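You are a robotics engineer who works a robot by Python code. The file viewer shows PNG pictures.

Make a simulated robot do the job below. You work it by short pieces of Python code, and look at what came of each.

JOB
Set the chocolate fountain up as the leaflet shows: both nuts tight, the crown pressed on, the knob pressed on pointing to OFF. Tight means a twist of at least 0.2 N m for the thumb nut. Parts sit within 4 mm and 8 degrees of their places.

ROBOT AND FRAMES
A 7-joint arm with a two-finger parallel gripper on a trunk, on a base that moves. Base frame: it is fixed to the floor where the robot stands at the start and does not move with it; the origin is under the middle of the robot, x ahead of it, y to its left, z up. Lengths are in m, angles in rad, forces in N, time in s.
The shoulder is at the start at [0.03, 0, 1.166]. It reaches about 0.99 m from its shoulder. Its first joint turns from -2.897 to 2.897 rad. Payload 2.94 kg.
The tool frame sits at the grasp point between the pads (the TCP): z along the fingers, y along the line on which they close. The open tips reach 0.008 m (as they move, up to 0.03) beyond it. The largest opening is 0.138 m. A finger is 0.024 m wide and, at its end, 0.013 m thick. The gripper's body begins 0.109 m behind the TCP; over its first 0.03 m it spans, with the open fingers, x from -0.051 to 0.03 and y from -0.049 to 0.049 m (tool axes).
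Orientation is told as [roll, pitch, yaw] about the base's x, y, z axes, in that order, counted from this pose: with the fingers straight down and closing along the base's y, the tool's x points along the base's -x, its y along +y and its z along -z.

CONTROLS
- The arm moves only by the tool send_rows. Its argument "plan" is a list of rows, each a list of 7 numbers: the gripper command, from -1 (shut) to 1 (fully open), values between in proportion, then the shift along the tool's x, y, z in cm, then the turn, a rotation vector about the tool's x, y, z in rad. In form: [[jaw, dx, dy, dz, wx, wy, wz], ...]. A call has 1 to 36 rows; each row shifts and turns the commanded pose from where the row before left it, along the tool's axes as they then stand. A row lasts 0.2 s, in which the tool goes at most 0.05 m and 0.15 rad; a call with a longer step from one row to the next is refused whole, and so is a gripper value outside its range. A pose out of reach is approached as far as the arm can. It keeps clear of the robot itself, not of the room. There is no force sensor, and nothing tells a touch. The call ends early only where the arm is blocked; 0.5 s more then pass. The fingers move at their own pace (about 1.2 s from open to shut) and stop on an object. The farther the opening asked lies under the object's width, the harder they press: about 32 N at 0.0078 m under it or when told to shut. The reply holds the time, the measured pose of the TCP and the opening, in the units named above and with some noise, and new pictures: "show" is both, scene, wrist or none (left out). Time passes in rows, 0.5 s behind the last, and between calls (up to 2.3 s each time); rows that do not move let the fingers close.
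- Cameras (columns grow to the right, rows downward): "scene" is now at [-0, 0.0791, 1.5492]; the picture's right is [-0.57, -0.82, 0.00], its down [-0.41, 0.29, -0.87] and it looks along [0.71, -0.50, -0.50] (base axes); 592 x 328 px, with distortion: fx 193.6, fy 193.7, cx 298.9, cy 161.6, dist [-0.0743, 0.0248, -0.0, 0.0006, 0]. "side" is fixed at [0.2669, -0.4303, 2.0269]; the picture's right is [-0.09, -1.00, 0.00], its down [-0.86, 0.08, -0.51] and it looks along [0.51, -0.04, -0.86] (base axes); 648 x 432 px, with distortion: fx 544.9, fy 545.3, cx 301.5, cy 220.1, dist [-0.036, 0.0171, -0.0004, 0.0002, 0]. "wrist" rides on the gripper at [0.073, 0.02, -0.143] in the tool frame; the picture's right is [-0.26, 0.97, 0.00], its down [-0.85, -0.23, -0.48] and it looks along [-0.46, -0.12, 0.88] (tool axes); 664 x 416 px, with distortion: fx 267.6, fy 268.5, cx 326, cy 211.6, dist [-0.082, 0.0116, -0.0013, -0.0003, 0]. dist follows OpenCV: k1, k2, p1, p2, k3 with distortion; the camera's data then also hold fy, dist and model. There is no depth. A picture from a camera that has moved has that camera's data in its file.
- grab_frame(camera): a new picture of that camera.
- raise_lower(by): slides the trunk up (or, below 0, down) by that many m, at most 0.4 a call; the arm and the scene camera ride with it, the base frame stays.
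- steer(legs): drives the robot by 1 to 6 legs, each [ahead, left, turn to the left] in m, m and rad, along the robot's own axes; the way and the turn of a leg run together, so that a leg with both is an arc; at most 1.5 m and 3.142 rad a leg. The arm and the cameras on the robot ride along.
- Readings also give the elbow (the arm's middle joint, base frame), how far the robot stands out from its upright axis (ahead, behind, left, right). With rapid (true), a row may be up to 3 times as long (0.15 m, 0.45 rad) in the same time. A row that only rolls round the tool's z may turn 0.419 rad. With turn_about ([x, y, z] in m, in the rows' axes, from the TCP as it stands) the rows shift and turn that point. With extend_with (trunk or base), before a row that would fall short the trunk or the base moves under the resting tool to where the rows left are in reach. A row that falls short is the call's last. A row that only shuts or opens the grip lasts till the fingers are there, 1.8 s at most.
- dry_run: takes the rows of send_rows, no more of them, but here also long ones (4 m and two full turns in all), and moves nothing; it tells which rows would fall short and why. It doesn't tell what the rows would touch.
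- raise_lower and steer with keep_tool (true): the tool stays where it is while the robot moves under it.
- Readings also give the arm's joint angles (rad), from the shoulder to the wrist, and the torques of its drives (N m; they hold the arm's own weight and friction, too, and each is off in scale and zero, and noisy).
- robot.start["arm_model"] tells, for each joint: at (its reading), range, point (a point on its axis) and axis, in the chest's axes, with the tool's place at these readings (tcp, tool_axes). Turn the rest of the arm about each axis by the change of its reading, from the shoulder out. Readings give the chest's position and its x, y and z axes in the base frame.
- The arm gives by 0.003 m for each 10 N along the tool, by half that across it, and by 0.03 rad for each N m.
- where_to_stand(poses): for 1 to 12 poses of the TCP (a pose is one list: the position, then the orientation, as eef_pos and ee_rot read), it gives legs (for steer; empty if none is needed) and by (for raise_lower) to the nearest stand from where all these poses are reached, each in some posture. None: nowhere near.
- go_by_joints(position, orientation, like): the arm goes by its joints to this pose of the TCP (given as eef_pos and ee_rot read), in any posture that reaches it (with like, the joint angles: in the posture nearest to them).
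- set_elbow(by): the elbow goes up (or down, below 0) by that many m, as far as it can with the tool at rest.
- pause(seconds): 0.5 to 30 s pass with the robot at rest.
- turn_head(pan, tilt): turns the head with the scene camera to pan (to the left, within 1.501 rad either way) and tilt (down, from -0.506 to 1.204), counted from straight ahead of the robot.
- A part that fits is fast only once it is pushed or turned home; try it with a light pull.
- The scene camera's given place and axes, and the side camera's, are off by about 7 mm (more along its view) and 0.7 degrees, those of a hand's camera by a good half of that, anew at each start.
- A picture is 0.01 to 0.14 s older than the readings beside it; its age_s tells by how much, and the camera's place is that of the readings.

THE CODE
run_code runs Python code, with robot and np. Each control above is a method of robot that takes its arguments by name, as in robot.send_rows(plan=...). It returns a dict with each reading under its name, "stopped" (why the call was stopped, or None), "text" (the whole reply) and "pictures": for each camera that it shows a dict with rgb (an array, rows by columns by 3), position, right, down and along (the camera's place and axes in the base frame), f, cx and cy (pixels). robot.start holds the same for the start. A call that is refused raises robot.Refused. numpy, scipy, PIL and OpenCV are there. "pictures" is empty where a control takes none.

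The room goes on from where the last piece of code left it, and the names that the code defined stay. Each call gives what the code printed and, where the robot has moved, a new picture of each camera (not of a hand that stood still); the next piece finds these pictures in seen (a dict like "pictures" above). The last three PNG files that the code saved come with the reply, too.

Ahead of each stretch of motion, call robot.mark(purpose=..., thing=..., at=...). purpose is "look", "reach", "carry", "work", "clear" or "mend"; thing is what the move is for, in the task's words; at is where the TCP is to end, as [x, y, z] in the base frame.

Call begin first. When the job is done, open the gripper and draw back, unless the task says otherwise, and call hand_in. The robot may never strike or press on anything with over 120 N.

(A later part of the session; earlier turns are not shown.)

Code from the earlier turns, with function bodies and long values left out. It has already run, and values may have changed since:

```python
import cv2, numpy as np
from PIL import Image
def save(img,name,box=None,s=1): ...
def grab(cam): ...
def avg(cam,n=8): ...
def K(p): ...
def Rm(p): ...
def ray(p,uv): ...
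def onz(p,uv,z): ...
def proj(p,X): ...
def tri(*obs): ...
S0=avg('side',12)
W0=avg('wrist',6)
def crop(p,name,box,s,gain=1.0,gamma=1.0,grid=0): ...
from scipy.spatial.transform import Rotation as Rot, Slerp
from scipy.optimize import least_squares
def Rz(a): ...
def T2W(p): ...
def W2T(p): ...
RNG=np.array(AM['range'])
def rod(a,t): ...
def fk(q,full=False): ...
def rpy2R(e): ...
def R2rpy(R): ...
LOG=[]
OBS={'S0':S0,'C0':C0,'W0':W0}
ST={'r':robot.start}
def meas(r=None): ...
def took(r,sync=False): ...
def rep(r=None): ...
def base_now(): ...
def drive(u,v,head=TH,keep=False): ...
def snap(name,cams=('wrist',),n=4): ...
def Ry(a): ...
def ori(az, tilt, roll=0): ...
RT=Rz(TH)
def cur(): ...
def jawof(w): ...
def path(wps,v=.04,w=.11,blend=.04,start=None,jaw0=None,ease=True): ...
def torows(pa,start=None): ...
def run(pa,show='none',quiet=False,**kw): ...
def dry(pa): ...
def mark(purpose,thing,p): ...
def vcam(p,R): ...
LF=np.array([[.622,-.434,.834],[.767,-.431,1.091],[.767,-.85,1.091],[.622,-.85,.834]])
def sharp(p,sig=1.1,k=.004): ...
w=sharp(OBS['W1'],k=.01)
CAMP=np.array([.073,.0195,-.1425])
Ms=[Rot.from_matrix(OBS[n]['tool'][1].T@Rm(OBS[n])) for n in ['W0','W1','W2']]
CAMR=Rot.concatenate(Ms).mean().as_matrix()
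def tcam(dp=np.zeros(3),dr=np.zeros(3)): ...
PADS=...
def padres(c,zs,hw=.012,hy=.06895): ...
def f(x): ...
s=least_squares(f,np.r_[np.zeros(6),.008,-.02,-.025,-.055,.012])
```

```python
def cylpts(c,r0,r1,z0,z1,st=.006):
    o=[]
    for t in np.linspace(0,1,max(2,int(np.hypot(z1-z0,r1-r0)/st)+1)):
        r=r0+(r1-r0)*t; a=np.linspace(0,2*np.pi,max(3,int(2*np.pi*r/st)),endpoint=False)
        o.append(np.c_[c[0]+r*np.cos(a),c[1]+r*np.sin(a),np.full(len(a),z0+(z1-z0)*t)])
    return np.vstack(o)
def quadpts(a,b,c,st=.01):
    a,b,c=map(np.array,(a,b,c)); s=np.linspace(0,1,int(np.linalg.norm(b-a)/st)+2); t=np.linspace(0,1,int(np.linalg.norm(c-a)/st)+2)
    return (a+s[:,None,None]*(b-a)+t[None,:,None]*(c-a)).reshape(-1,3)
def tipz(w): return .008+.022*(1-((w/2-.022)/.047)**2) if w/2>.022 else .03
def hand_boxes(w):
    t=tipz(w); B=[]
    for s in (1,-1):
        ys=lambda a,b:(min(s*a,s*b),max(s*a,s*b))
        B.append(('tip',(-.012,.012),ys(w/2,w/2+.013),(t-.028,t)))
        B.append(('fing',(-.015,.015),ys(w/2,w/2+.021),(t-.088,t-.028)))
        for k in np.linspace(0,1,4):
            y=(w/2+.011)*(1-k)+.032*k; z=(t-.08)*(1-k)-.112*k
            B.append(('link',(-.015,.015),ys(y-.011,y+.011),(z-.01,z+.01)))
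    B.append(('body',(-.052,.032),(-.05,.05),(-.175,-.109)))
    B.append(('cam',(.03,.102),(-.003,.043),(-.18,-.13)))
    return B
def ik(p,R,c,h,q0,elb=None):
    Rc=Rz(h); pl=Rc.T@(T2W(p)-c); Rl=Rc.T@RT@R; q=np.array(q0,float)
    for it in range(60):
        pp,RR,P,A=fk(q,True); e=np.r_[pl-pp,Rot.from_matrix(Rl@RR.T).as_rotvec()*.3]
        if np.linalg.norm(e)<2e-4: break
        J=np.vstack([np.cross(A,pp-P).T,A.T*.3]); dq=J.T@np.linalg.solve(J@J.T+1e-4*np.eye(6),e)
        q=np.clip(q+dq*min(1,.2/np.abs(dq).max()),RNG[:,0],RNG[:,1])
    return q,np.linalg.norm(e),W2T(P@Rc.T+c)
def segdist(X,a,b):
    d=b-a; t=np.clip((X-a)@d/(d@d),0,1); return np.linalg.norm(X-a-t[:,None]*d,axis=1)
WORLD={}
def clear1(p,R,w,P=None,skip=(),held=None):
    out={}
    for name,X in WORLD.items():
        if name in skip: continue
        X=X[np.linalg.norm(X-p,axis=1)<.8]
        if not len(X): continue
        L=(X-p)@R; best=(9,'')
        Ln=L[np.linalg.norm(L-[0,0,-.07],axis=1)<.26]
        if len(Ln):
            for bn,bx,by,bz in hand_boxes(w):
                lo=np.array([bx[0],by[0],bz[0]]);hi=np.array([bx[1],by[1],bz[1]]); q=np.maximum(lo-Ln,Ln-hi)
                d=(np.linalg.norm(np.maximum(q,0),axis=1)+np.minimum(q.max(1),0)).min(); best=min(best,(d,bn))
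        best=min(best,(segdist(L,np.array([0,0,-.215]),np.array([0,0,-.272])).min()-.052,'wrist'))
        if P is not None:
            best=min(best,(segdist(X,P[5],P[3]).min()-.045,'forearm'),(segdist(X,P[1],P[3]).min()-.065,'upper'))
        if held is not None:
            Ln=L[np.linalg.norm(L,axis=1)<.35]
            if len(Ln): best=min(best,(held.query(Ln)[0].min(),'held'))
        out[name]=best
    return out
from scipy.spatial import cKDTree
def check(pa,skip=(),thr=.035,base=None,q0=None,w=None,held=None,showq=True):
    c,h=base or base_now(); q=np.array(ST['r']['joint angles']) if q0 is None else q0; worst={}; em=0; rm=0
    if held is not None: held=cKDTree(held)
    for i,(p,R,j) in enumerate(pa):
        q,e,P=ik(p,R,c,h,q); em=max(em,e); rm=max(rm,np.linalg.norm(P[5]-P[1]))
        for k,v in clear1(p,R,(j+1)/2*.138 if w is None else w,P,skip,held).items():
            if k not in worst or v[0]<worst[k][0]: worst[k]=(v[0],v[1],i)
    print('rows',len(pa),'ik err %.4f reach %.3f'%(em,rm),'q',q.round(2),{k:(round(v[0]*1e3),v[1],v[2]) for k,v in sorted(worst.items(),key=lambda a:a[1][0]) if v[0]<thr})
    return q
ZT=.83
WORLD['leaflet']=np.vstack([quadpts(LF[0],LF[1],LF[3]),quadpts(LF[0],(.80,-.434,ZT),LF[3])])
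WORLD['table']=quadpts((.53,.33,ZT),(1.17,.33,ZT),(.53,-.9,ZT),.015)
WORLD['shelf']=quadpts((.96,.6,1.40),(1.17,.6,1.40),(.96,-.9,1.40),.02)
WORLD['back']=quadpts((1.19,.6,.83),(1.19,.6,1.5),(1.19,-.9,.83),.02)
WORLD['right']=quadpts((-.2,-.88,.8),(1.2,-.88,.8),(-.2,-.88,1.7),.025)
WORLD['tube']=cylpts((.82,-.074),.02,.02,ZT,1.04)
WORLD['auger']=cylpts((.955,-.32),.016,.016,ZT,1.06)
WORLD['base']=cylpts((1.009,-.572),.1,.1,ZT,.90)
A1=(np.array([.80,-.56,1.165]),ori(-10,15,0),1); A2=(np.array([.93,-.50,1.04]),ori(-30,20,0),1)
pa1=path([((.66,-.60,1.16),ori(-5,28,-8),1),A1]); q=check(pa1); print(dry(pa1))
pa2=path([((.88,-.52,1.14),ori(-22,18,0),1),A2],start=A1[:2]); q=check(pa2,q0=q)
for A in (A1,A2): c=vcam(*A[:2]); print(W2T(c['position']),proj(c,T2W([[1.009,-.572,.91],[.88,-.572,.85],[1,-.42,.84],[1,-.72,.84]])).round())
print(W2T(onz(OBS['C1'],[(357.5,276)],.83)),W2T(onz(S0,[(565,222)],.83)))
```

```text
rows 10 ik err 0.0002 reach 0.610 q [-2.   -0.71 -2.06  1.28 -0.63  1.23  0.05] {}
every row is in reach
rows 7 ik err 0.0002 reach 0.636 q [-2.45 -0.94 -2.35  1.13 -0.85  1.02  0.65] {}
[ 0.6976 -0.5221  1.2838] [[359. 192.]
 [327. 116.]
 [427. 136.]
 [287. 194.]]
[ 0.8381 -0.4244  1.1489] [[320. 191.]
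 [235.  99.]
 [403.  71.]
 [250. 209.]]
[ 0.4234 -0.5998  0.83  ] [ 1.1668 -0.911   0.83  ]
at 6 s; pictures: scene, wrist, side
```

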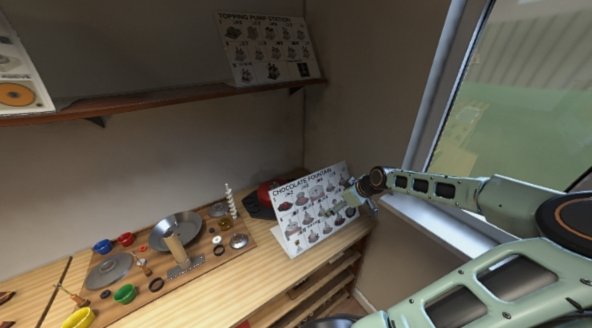

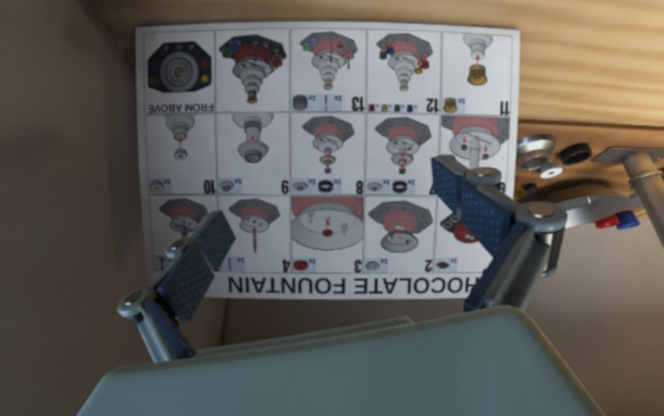

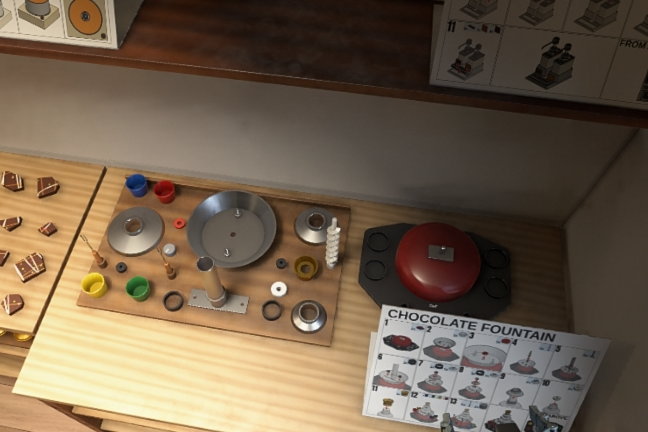

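```python
c,h=base_now()
st=(W2T(LOG[0]['eef_pos']),RT.T@rpy2R(LOG[0]['ee_rot']))
pa=path([(np.array([.61,-.645,1.025]),ori(0,38,-15),1)],start=st)
check(pa,q0=np.array(LOG[0]['joint angles'])); print(ST['r']['joint angles'])
qn=np.array(ST['r']['joint angles'])
def jpath(qa,qb,n=12):
    o=[]
    for t in np.linspace(0,1,n):
        p,R,P,A=fk(qa+(qb-qa)*t,True); Rc=Rz(h); p=W2T(Rc@p+c); R=RT.T@Rc@R; P=W2T(P@Rc.T+c)
        cl=clear1(p,R,.138,P); k=min(cl,key=lambda a:cl[a][0]); print(p.round(3),R[:,2].round(2),P[3].round(2),k,round(cl[k][0],3),cl[k][1])
for A in [A1]:
    qb,e,P=ik(A[0],A[1],c,h,[.8,.6,.2,1.3,-.3,1.,-.3]); print(qb,e); jpath(qn,qb)
for tp,R in [((.93,-.15,.88),ori(45,38,90)),((1.0,.07,.87),ori(25,30,0)),((.94,-.5,.95),ori(-45,38,90))]:
    pa=path([((.66,-.60,1.16),ori(-5,28,-8),1),(np.array(tp)+[0,0,.2],R,1),(tp,R,1)])
    print(dry(pa))
```

```text
rows 9 ik err 0.0002 reach 0.425 q [-1.04 -0.95 -1.78  2.06 -0.78  0.51 -0.69] {}
[-1.038, -0.941, -1.775, 2.066, -0.787, 0.499, -0.675]
[ 0.7475  0.5174  0.3454  1.2794 -0.1044  1.1196 -0.2574] 1.9641769314803905e-06
[ 0.609 -0.643  1.025] [ 0.61 -0.   -0.79] [ 0.13 -0.54  1.37] leaflet 0.085 tip
[ 0.593 -0.696  1.131] [ 0.64 -0.18 -0.75] [ 0.11 -0.49  1.41] right 0.099 fing
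[ 0.577 -0.718  1.23 ] [ 0.63 -0.34 -0.7 ] [ 0.11 -0.44  1.45] right 0.082 tip
[ 0.574 -0.713  1.312] [ 0.6  -0.45 -0.66] [ 0.12 -0.39  1.48] right 0.091 tip
[ 0.586 -0.691  1.37 ] [ 0.57 -0.53 -0.64] [ 0.15 -0.35  1.5 ] right 0.115 tip
[ 0.614 -0.662  1.399] [ 0.52 -0.57 -0.64] [ 0.18 -0.31  1.52] right 0.146 tip
[ 0.653 -0.635  1.398] [ 0.47 -0.58 -0.67] [ 0.23 -0.29  1.53] right 0.317 wrist
[ 0.695 -0.612  1.371] [ 0.42 -0.55 -0.72] [ 0.28 -0.29  1.53] shelf 0.325 wrist
[ 0.734 -0.596  1.324] [ 0.36 -0.48 -0.8 ] [ 0.32 -0.3   1.52] shelf 0.213 body
[ 0.764 -0.582  1.267] [ 0.31 -0.38 -0.87] [ 0.36 -0.32  1.51] leaflet 0.135 tip
[ 0.786 -0.571  1.211] [ 0.27 -0.23 -0.94] [ 0.39 -0.36  1.49] leaflet 0.094 tip
[ 0.8   -0.56   1.165] [ 0.25 -0.04 -0.97] [ 0.41 -0.4   1.46] leaflet 0.064 tip
every row is in reach
would fall short: row 22, 23, 24, 25 (row 22: joint 1 at its end (1 is at the shoulder); short by 0.032 m and 0.017 rad; another posture of the arm reaches the last pose; with extend_with the robot looks for a place from which the rows are in reach)
would fall short: row 30, 31 (row 30: joint 3, 7 at its end (1 is at the shoulder); short by 0.011 m and 0.017 rad; another posture of the arm reaches the last pose; with extend_with the robot looks for a place from which the rows are in reach)
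at 6 s; pictures: scene, wrist, side
```

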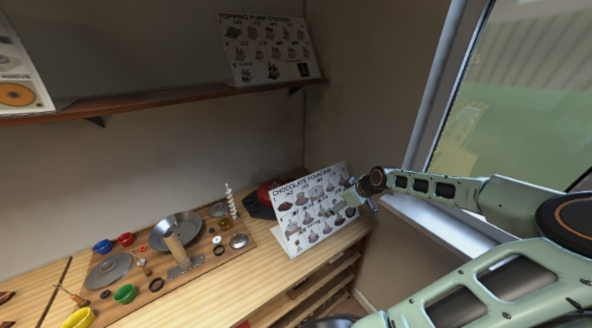

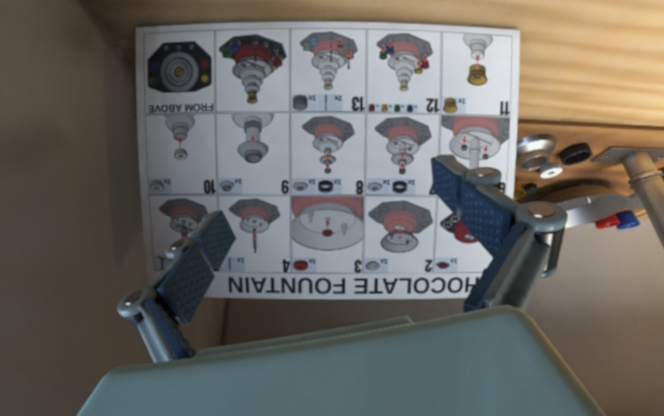

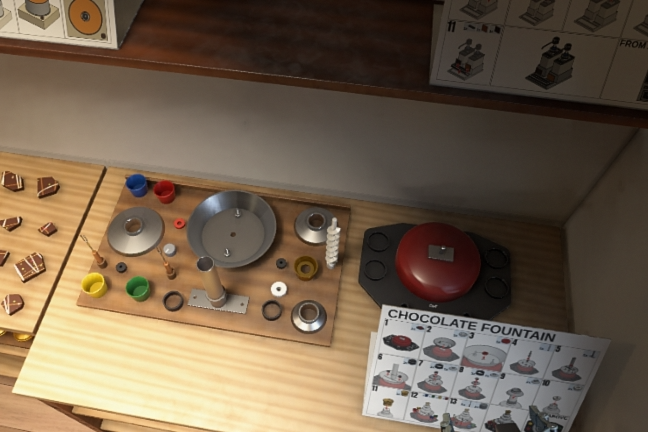

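```python
B0=(np.array([.62,-.54,1.21]),ori(-10,22,-8),1); A1=(np.array([.79,-.54,1.20]),ori(-10,15,0),1)
pa=path([B0]); qn=check(pa)
qb,e,P=ik(A1[0],A1[1],c,h,[.6,.5,.2,1.3,-.1,1.,-.2]); print(qb,e); jpath(qn,qb,7)
mark('look','fountain base',A1[0])
r=run(pa)
r=took(robot.go_by_joints(position=list(T2W(A1[0])),orientation=list(R2rpy(RT@A1[1])),like=list(qb)))
ST['p'],ST['R']=T2W(A1[0]),RT@A1[1]; rep()
snap('3',('wrist',),n=10)
Image.fromarray(crop(sharp(OBS['W3'],k=.02),None,(230,60,500,280),5,gamma=.7)[::-1,::-1]).save('a.png')
```

```text
rows 8 ik err 0.0000 reach 0.471 q [-0.91 -0.46 -1.31  1.89 -0.4   1.01 -0.26] {}
[ 0.6599  0.4401  0.2351  1.2822 -0.029   1.1782 -0.2767] 3.066064778402295e-05
[ 0.62 -0.54  1.21] [ 0.37 -0.07 -0.93] [ 0.19 -0.41  1.49] leaflet 0.172 tip
[ 0.632 -0.543  1.284] [ 0.4  -0.22 -0.89] [ 0.2  -0.35  1.51] right 0.332 wrist
[ 0.658 -0.531  1.321] [ 0.38 -0.32 -0.87] [ 0.23 -0.31  1.53] shelf 0.347 wrist
[ 0.695 -0.52   1.32 ] [ 0.34 -0.35 -0.87] [ 0.28 -0.29  1.53] shelf 0.302 wrist
[ 0.734 -0.517  1.288] [ 0.29 -0.31 -0.91] [ 0.33 -0.29  1.52] shelf 0.201 body
[ 0.767 -0.524  1.242] [ 0.25 -0.21 -0.95] [ 0.38 -0.32  1.5 ] leaflet 0.126 tip
[ 0.79 -0.54  1.2 ] [ 0.25 -0.05 -0.97] [ 0.4  -0.38  1.48] leaflet 0.098 tip
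t 7.9 stopped None tcp(T) [ 0.6201 -0.5374  1.2114] err mm [0.1 2.6 1.4] rad [-0.003 -0.001 -0.004] w 0.1379 
  q [-0.908, -0.464, -1.292, 1.901, -0.412, 1.012, -0.246] tau [-0.02, 4.78, 4.42, -8.36, 0.08, -0.67, -0.11] chest [ 0.2234 -0.2712  1.1666] elbow [ 0.1871 -0.4109  1.4941]
t 11.4 stopped None tcp(T) [ 0.7902 -0.5388  1.1996] err mm [ 0.2  1.2 -0.4] rad [-0.003  0.004 -0.001] w 0.1379 
  q [0.651, 0.438, 0.225, 1.285, -0.028, 1.18, -0.274] tau [0.75, -16.81, 1.65, -8.87, 0.13, -0.47, -0.1] chest [ 0.2235 -0.2711  1.1663] elbow [ 0.404  -0.3752  1.4774]
at 11 s; pictures: scene, wrist, side, a.png
```

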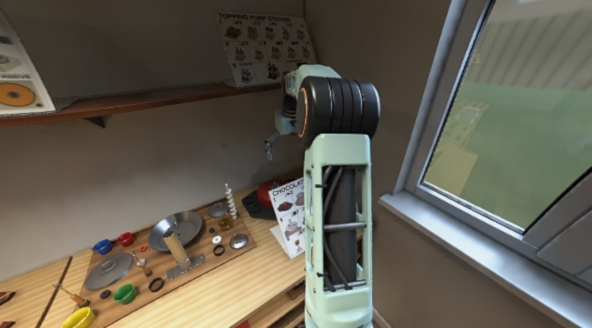

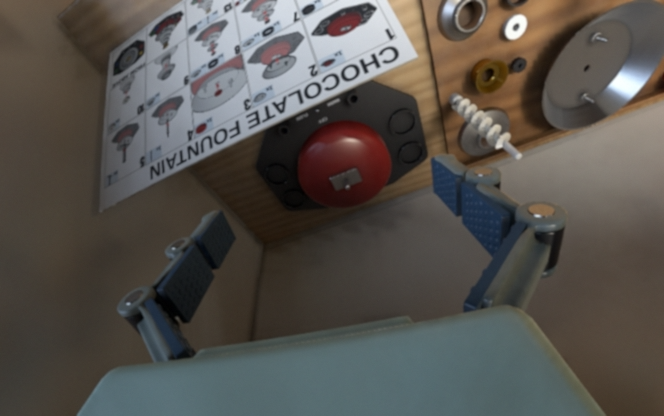

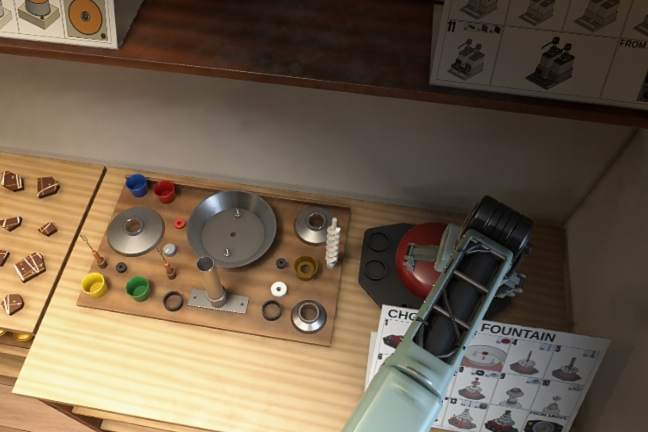

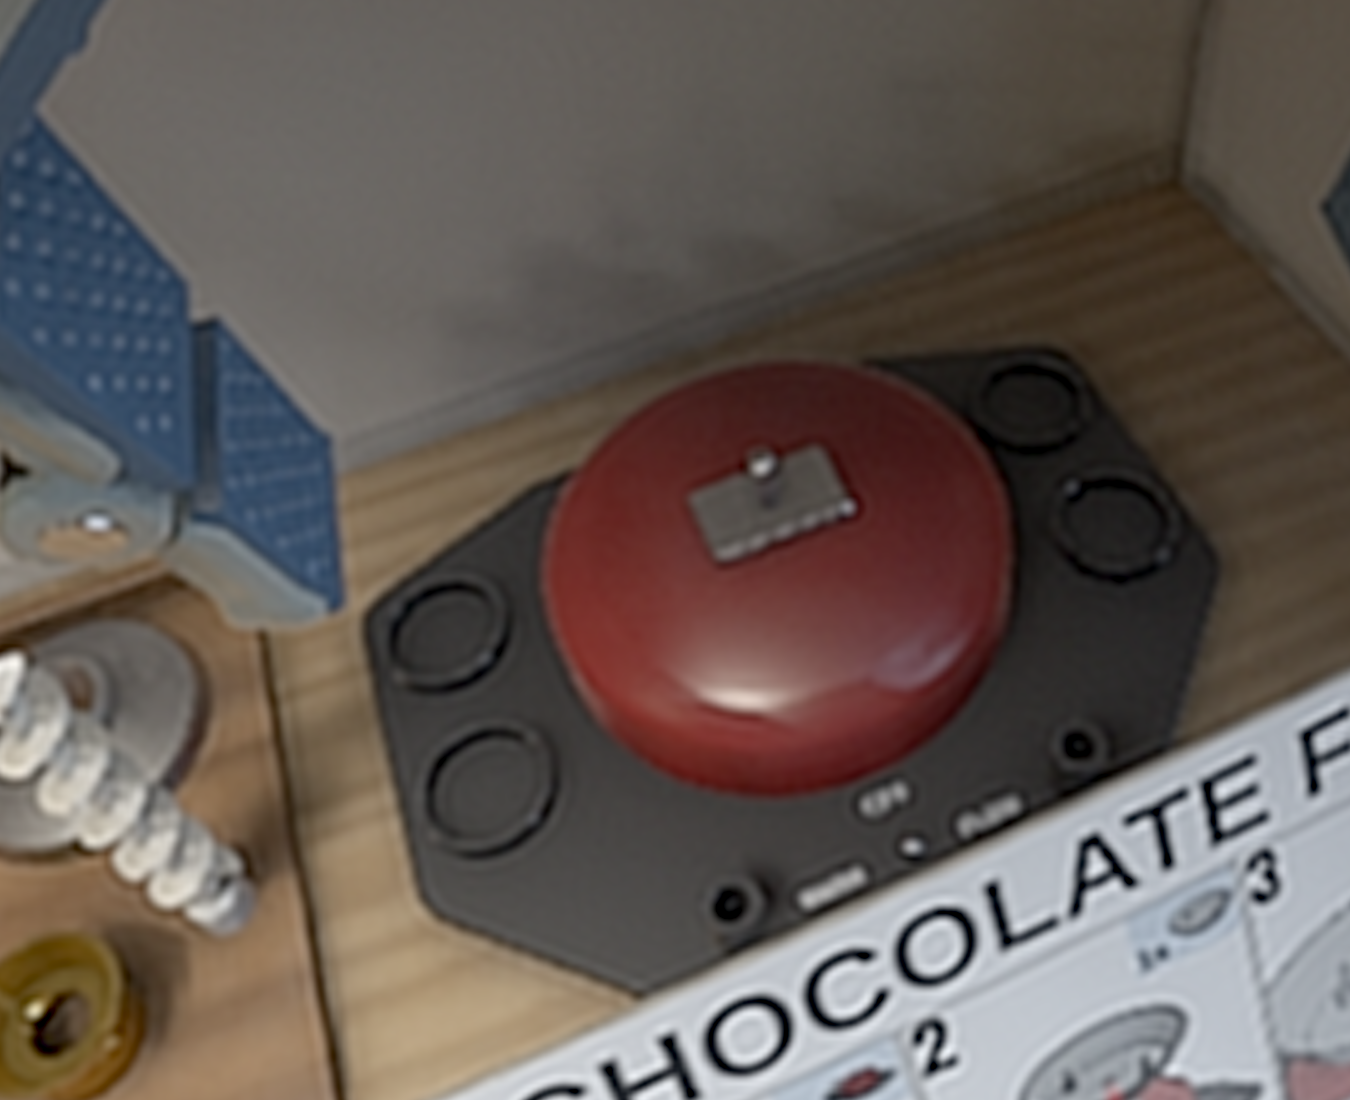

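```python
A2=(np.array([.935,-.53,1.01]),ori(-25,14,15),1)
pa=path([((.89,-.53,1.14),ori(-20,15,8),1),A2]); check(pa,thr=.06); print(dry(pa))
cc=vcam(*A2[:2]); print(W2T(cc['position']),proj(cc,T2W([[1.009,-.572,.91],[.88,-.572,.85],[1,-.42,.84],[1,-.72,.84]])).round())
mark('look','fountain base',A2[0])
r=run(pa)
snap('4',('wrist','side'),n=10)
Image.fromarray(crop(sharp(OBS['W4'],k=.02),None,(120,0,480,330),4,gamma=.7)[::-1,::-1]).save('a.png')
```

```text
rows 9 ik err 0.0002 reach 0.672 q [ 0.39  0.98  0.07  0.88 -0.09  1.05  0.38] {}
every row is in reach
[ 0.8621 -0.4544  1.1324] [[348. 202.]
 [243. 119.]
 [419.  57.]
 [276. 237.]]
t 13.7 stopped None tcp(T) [ 0.9355 -0.5298  1.0104] err mm [0.5 0.2 0.4] rad [-0.002  0.003  0.001] w 0.1379 
  q [0.377, 0.981, 0.054, 0.871, -0.079, 1.051, 0.377] tau [0.87, -23.33, 0.74, -8.54, -0.07, -0.49, -0.12] chest [ 0.2232 -0.2712  1.1663] elbow [ 0.5503 -0.3891  1.3391]
at 14 s; pictures: scene, wrist, side, a.png
```

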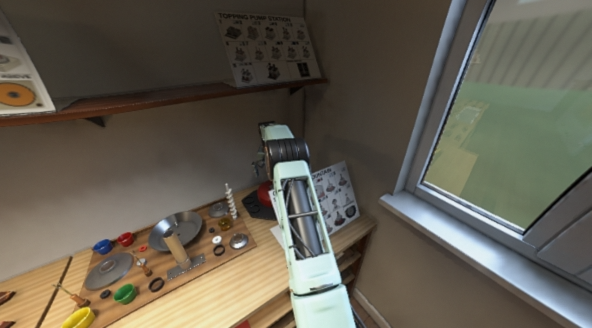

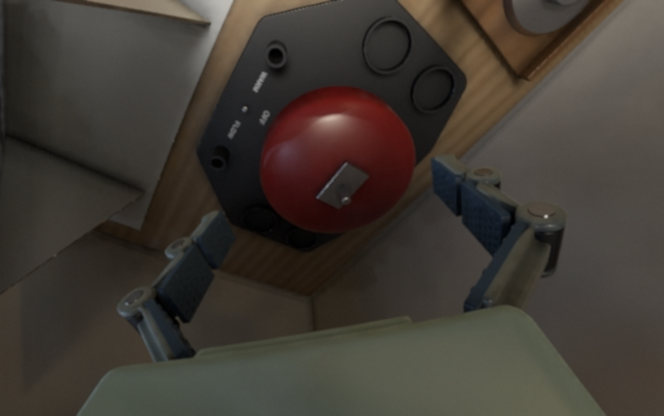

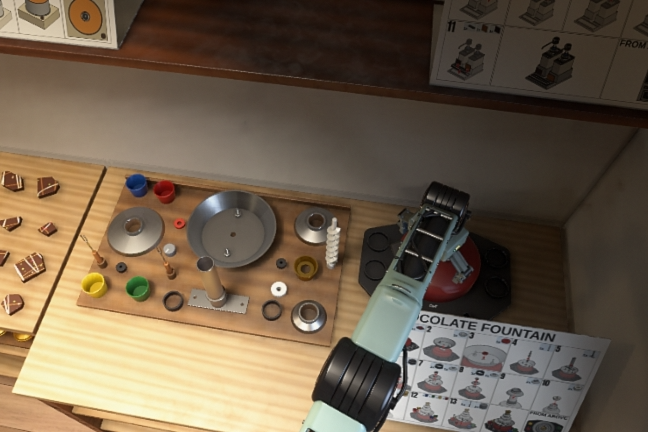

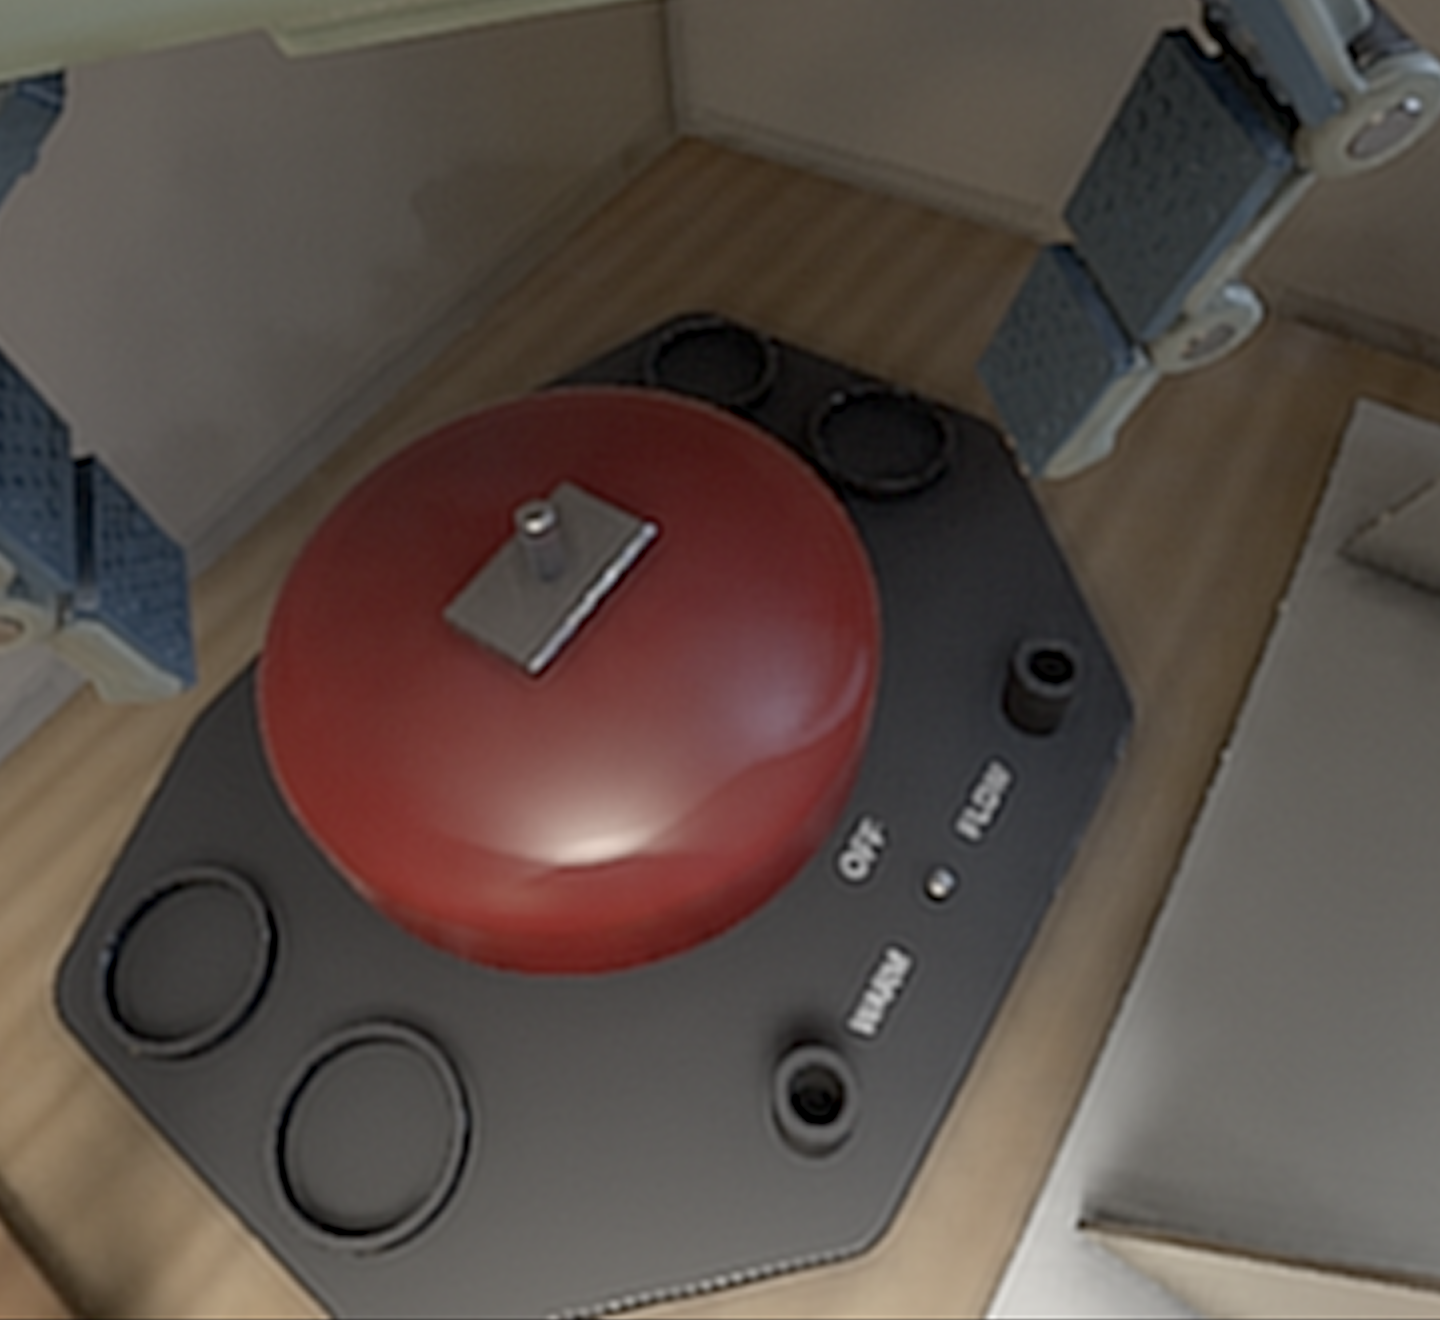

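```python
A3=(np.array([.89,-.19,1.11]),ori(15,15,45),1)
pa=path([((.90,-.47,1.13),ori(-15,15,22),1),A3]); check(pa,thr=.06); print(dry(pa))
cc=vcam(*A3[:2]); print(W2T(cc['position']),proj(cc,T2W([[1.009,-.572,.91],[1,-.08,.85],[1,.19,.84],[.8,-.3,.84]])).round())
mark('reach','bowl',A3[0])
r=run(pa)
snap('5',('wrist','side'),n=10)
crop(sharp(OBS['W5'],k=.02),'a.png',(0,0,664,380),2.4,gamma=.8,grid=20)
```

```text
rows 13 ik err 0.0001 reach 0.669 q [-0.    0.59  0.17  1.29 -0.07  1.    0.69] {}
every row is in reach
[ 0.8022 -0.1458  1.2379] [[204. 314.]
 [388.  99.]
 [529. -46.]
 [182. 118.]]
t 16.7 stopped None tcp(T) [ 0.8893 -0.1899  1.1097] err mm [-0.7  0.1 -0.3] rad [-0.005 -0.    -0.005] w 0.1379 
  q [-0.002, 0.592, 0.182, 1.297, -0.089, 1.0, 0.705] tau [0.89, -19.17, 1.56, -8.45, 0.14, -0.55, -0.13] chest [ 0.2235 -0.2713  1.1667] elbow [ 0.4853 -0.2642  1.4462]
at 17 s; pictures: scene, wrist, side, a.png
```

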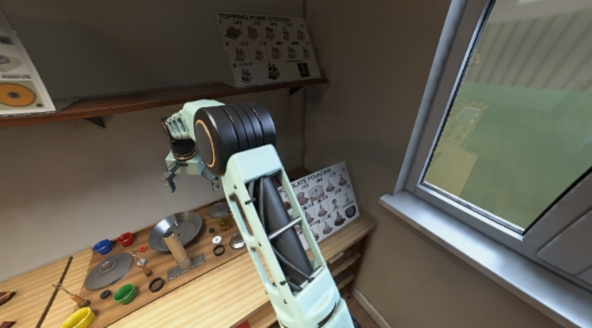

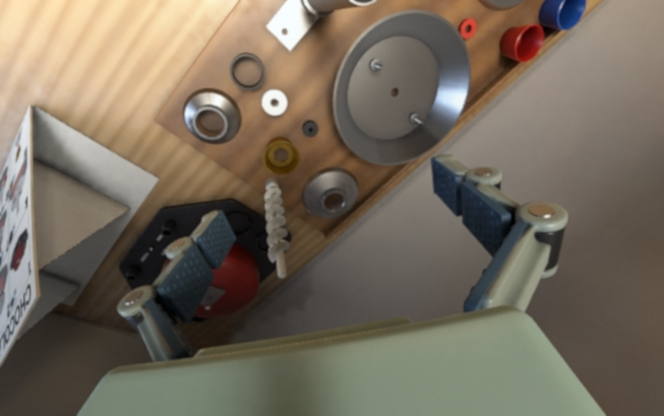

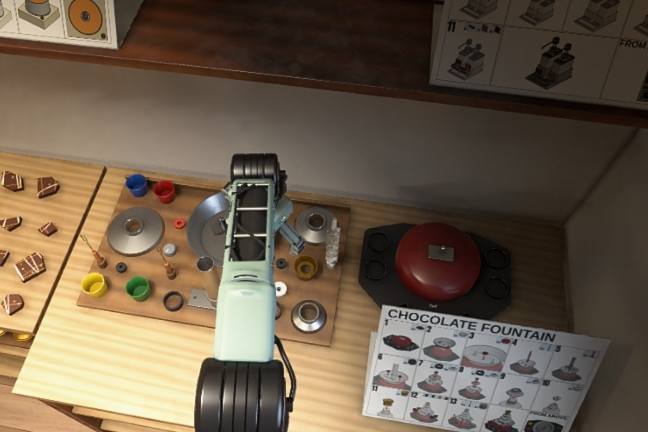

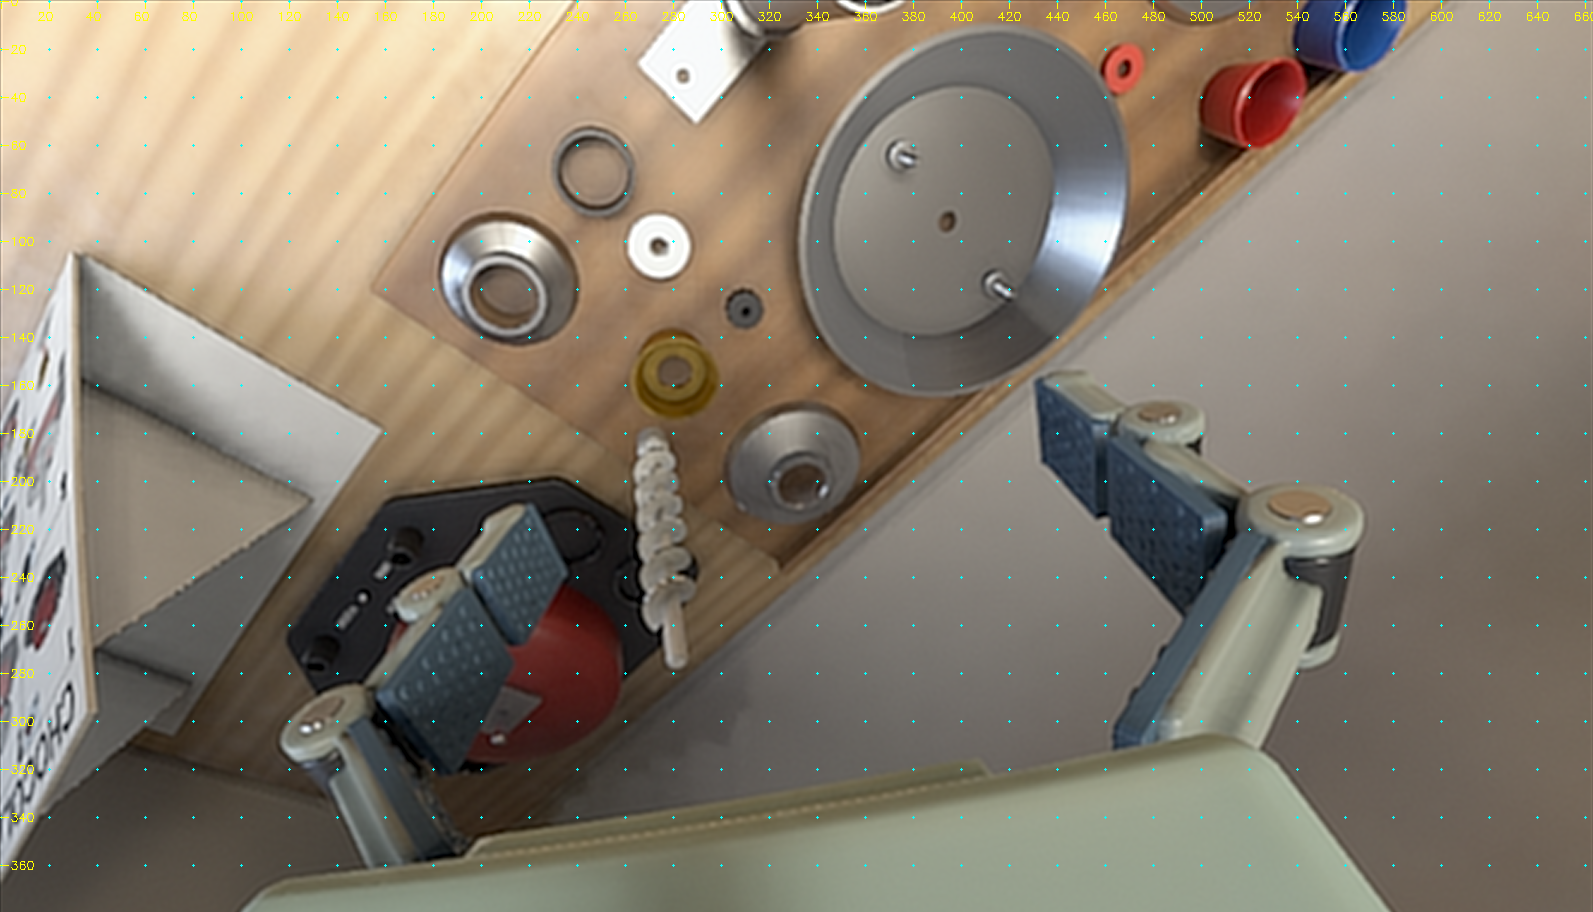

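```python
for n in ['W0','W1','W2','W3','W4','W5']:
    o=OBS[n]; pt,Rt=o['tool']; s=n+' cam-in-read %s %s'%((Rt.T@(o['position']-pt)*1e3).round(1),(Rot.from_matrix(CAMR.T@Rt.T@Rm(o)).as_rotvec()*1e3).round(1))
    if 'cmd' in o:
        pt,Rt=o['cmd']; s+='  cam-in-cmd %s %s'%((Rt.T@(o['position']-pt)*1e3).round(1),(Rot.from_matrix(CAMR.T@Rt.T@Rm(o)).as_rotvec()*1e3).round(1))
    print(s)
crop(sharp(OBS['W3'],k=.02),'a.png',(240,0,640,220),4,gamma=.7,grid=10)
crop(sharp(OBS['W4'],k=.02),'b.png',(180,0,480,260),5,gamma=.6,grid=10)
crop(sharp(OBS['W5'],k=.02),'c.png',(110,0,490,320),4,gamma=.8,grid=10)
```

```text
W0 cam-in-read [  72.3   18.8 -143. ] [-1.1  0.9 -1.3]
W1 cam-in-read [  73.    18.6 -142.5] [0.9 0.3 1. ]  cam-in-cmd [  73.    18.6 -142.5] [0.9 0.3 1. ]
W2 cam-in-read [  72.9   19.7 -141.8] [ 0.2 -1.3  0.3]  cam-in-cmd [  72.5   21.1 -142.6] [ 3.  -5.6  1.6]
W3 cam-in-read [  73.3   18.3 -142.5] [-0.1  1.8  1.5]  cam-in-cmd [  72.9   20.1 -142.3] [ 2.5 -2.8 -0.5]
W4 cam-in-read [  71.9   17.8 -143.2] [ 0.  -0.2  2.2]  cam-in-cmd [  71.4   18.7 -143.5] [ 0.2 -2.2 -0.8]
W5 cam-in-read [  72.3   19.4 -143.5] [-0.6  1.5  0.4]  cam-in-cmd [  73.4   20.1 -143. ] [-5.5 -3.6  1.5]
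at 17 s; pictures: a.png, b.png, c.png
```

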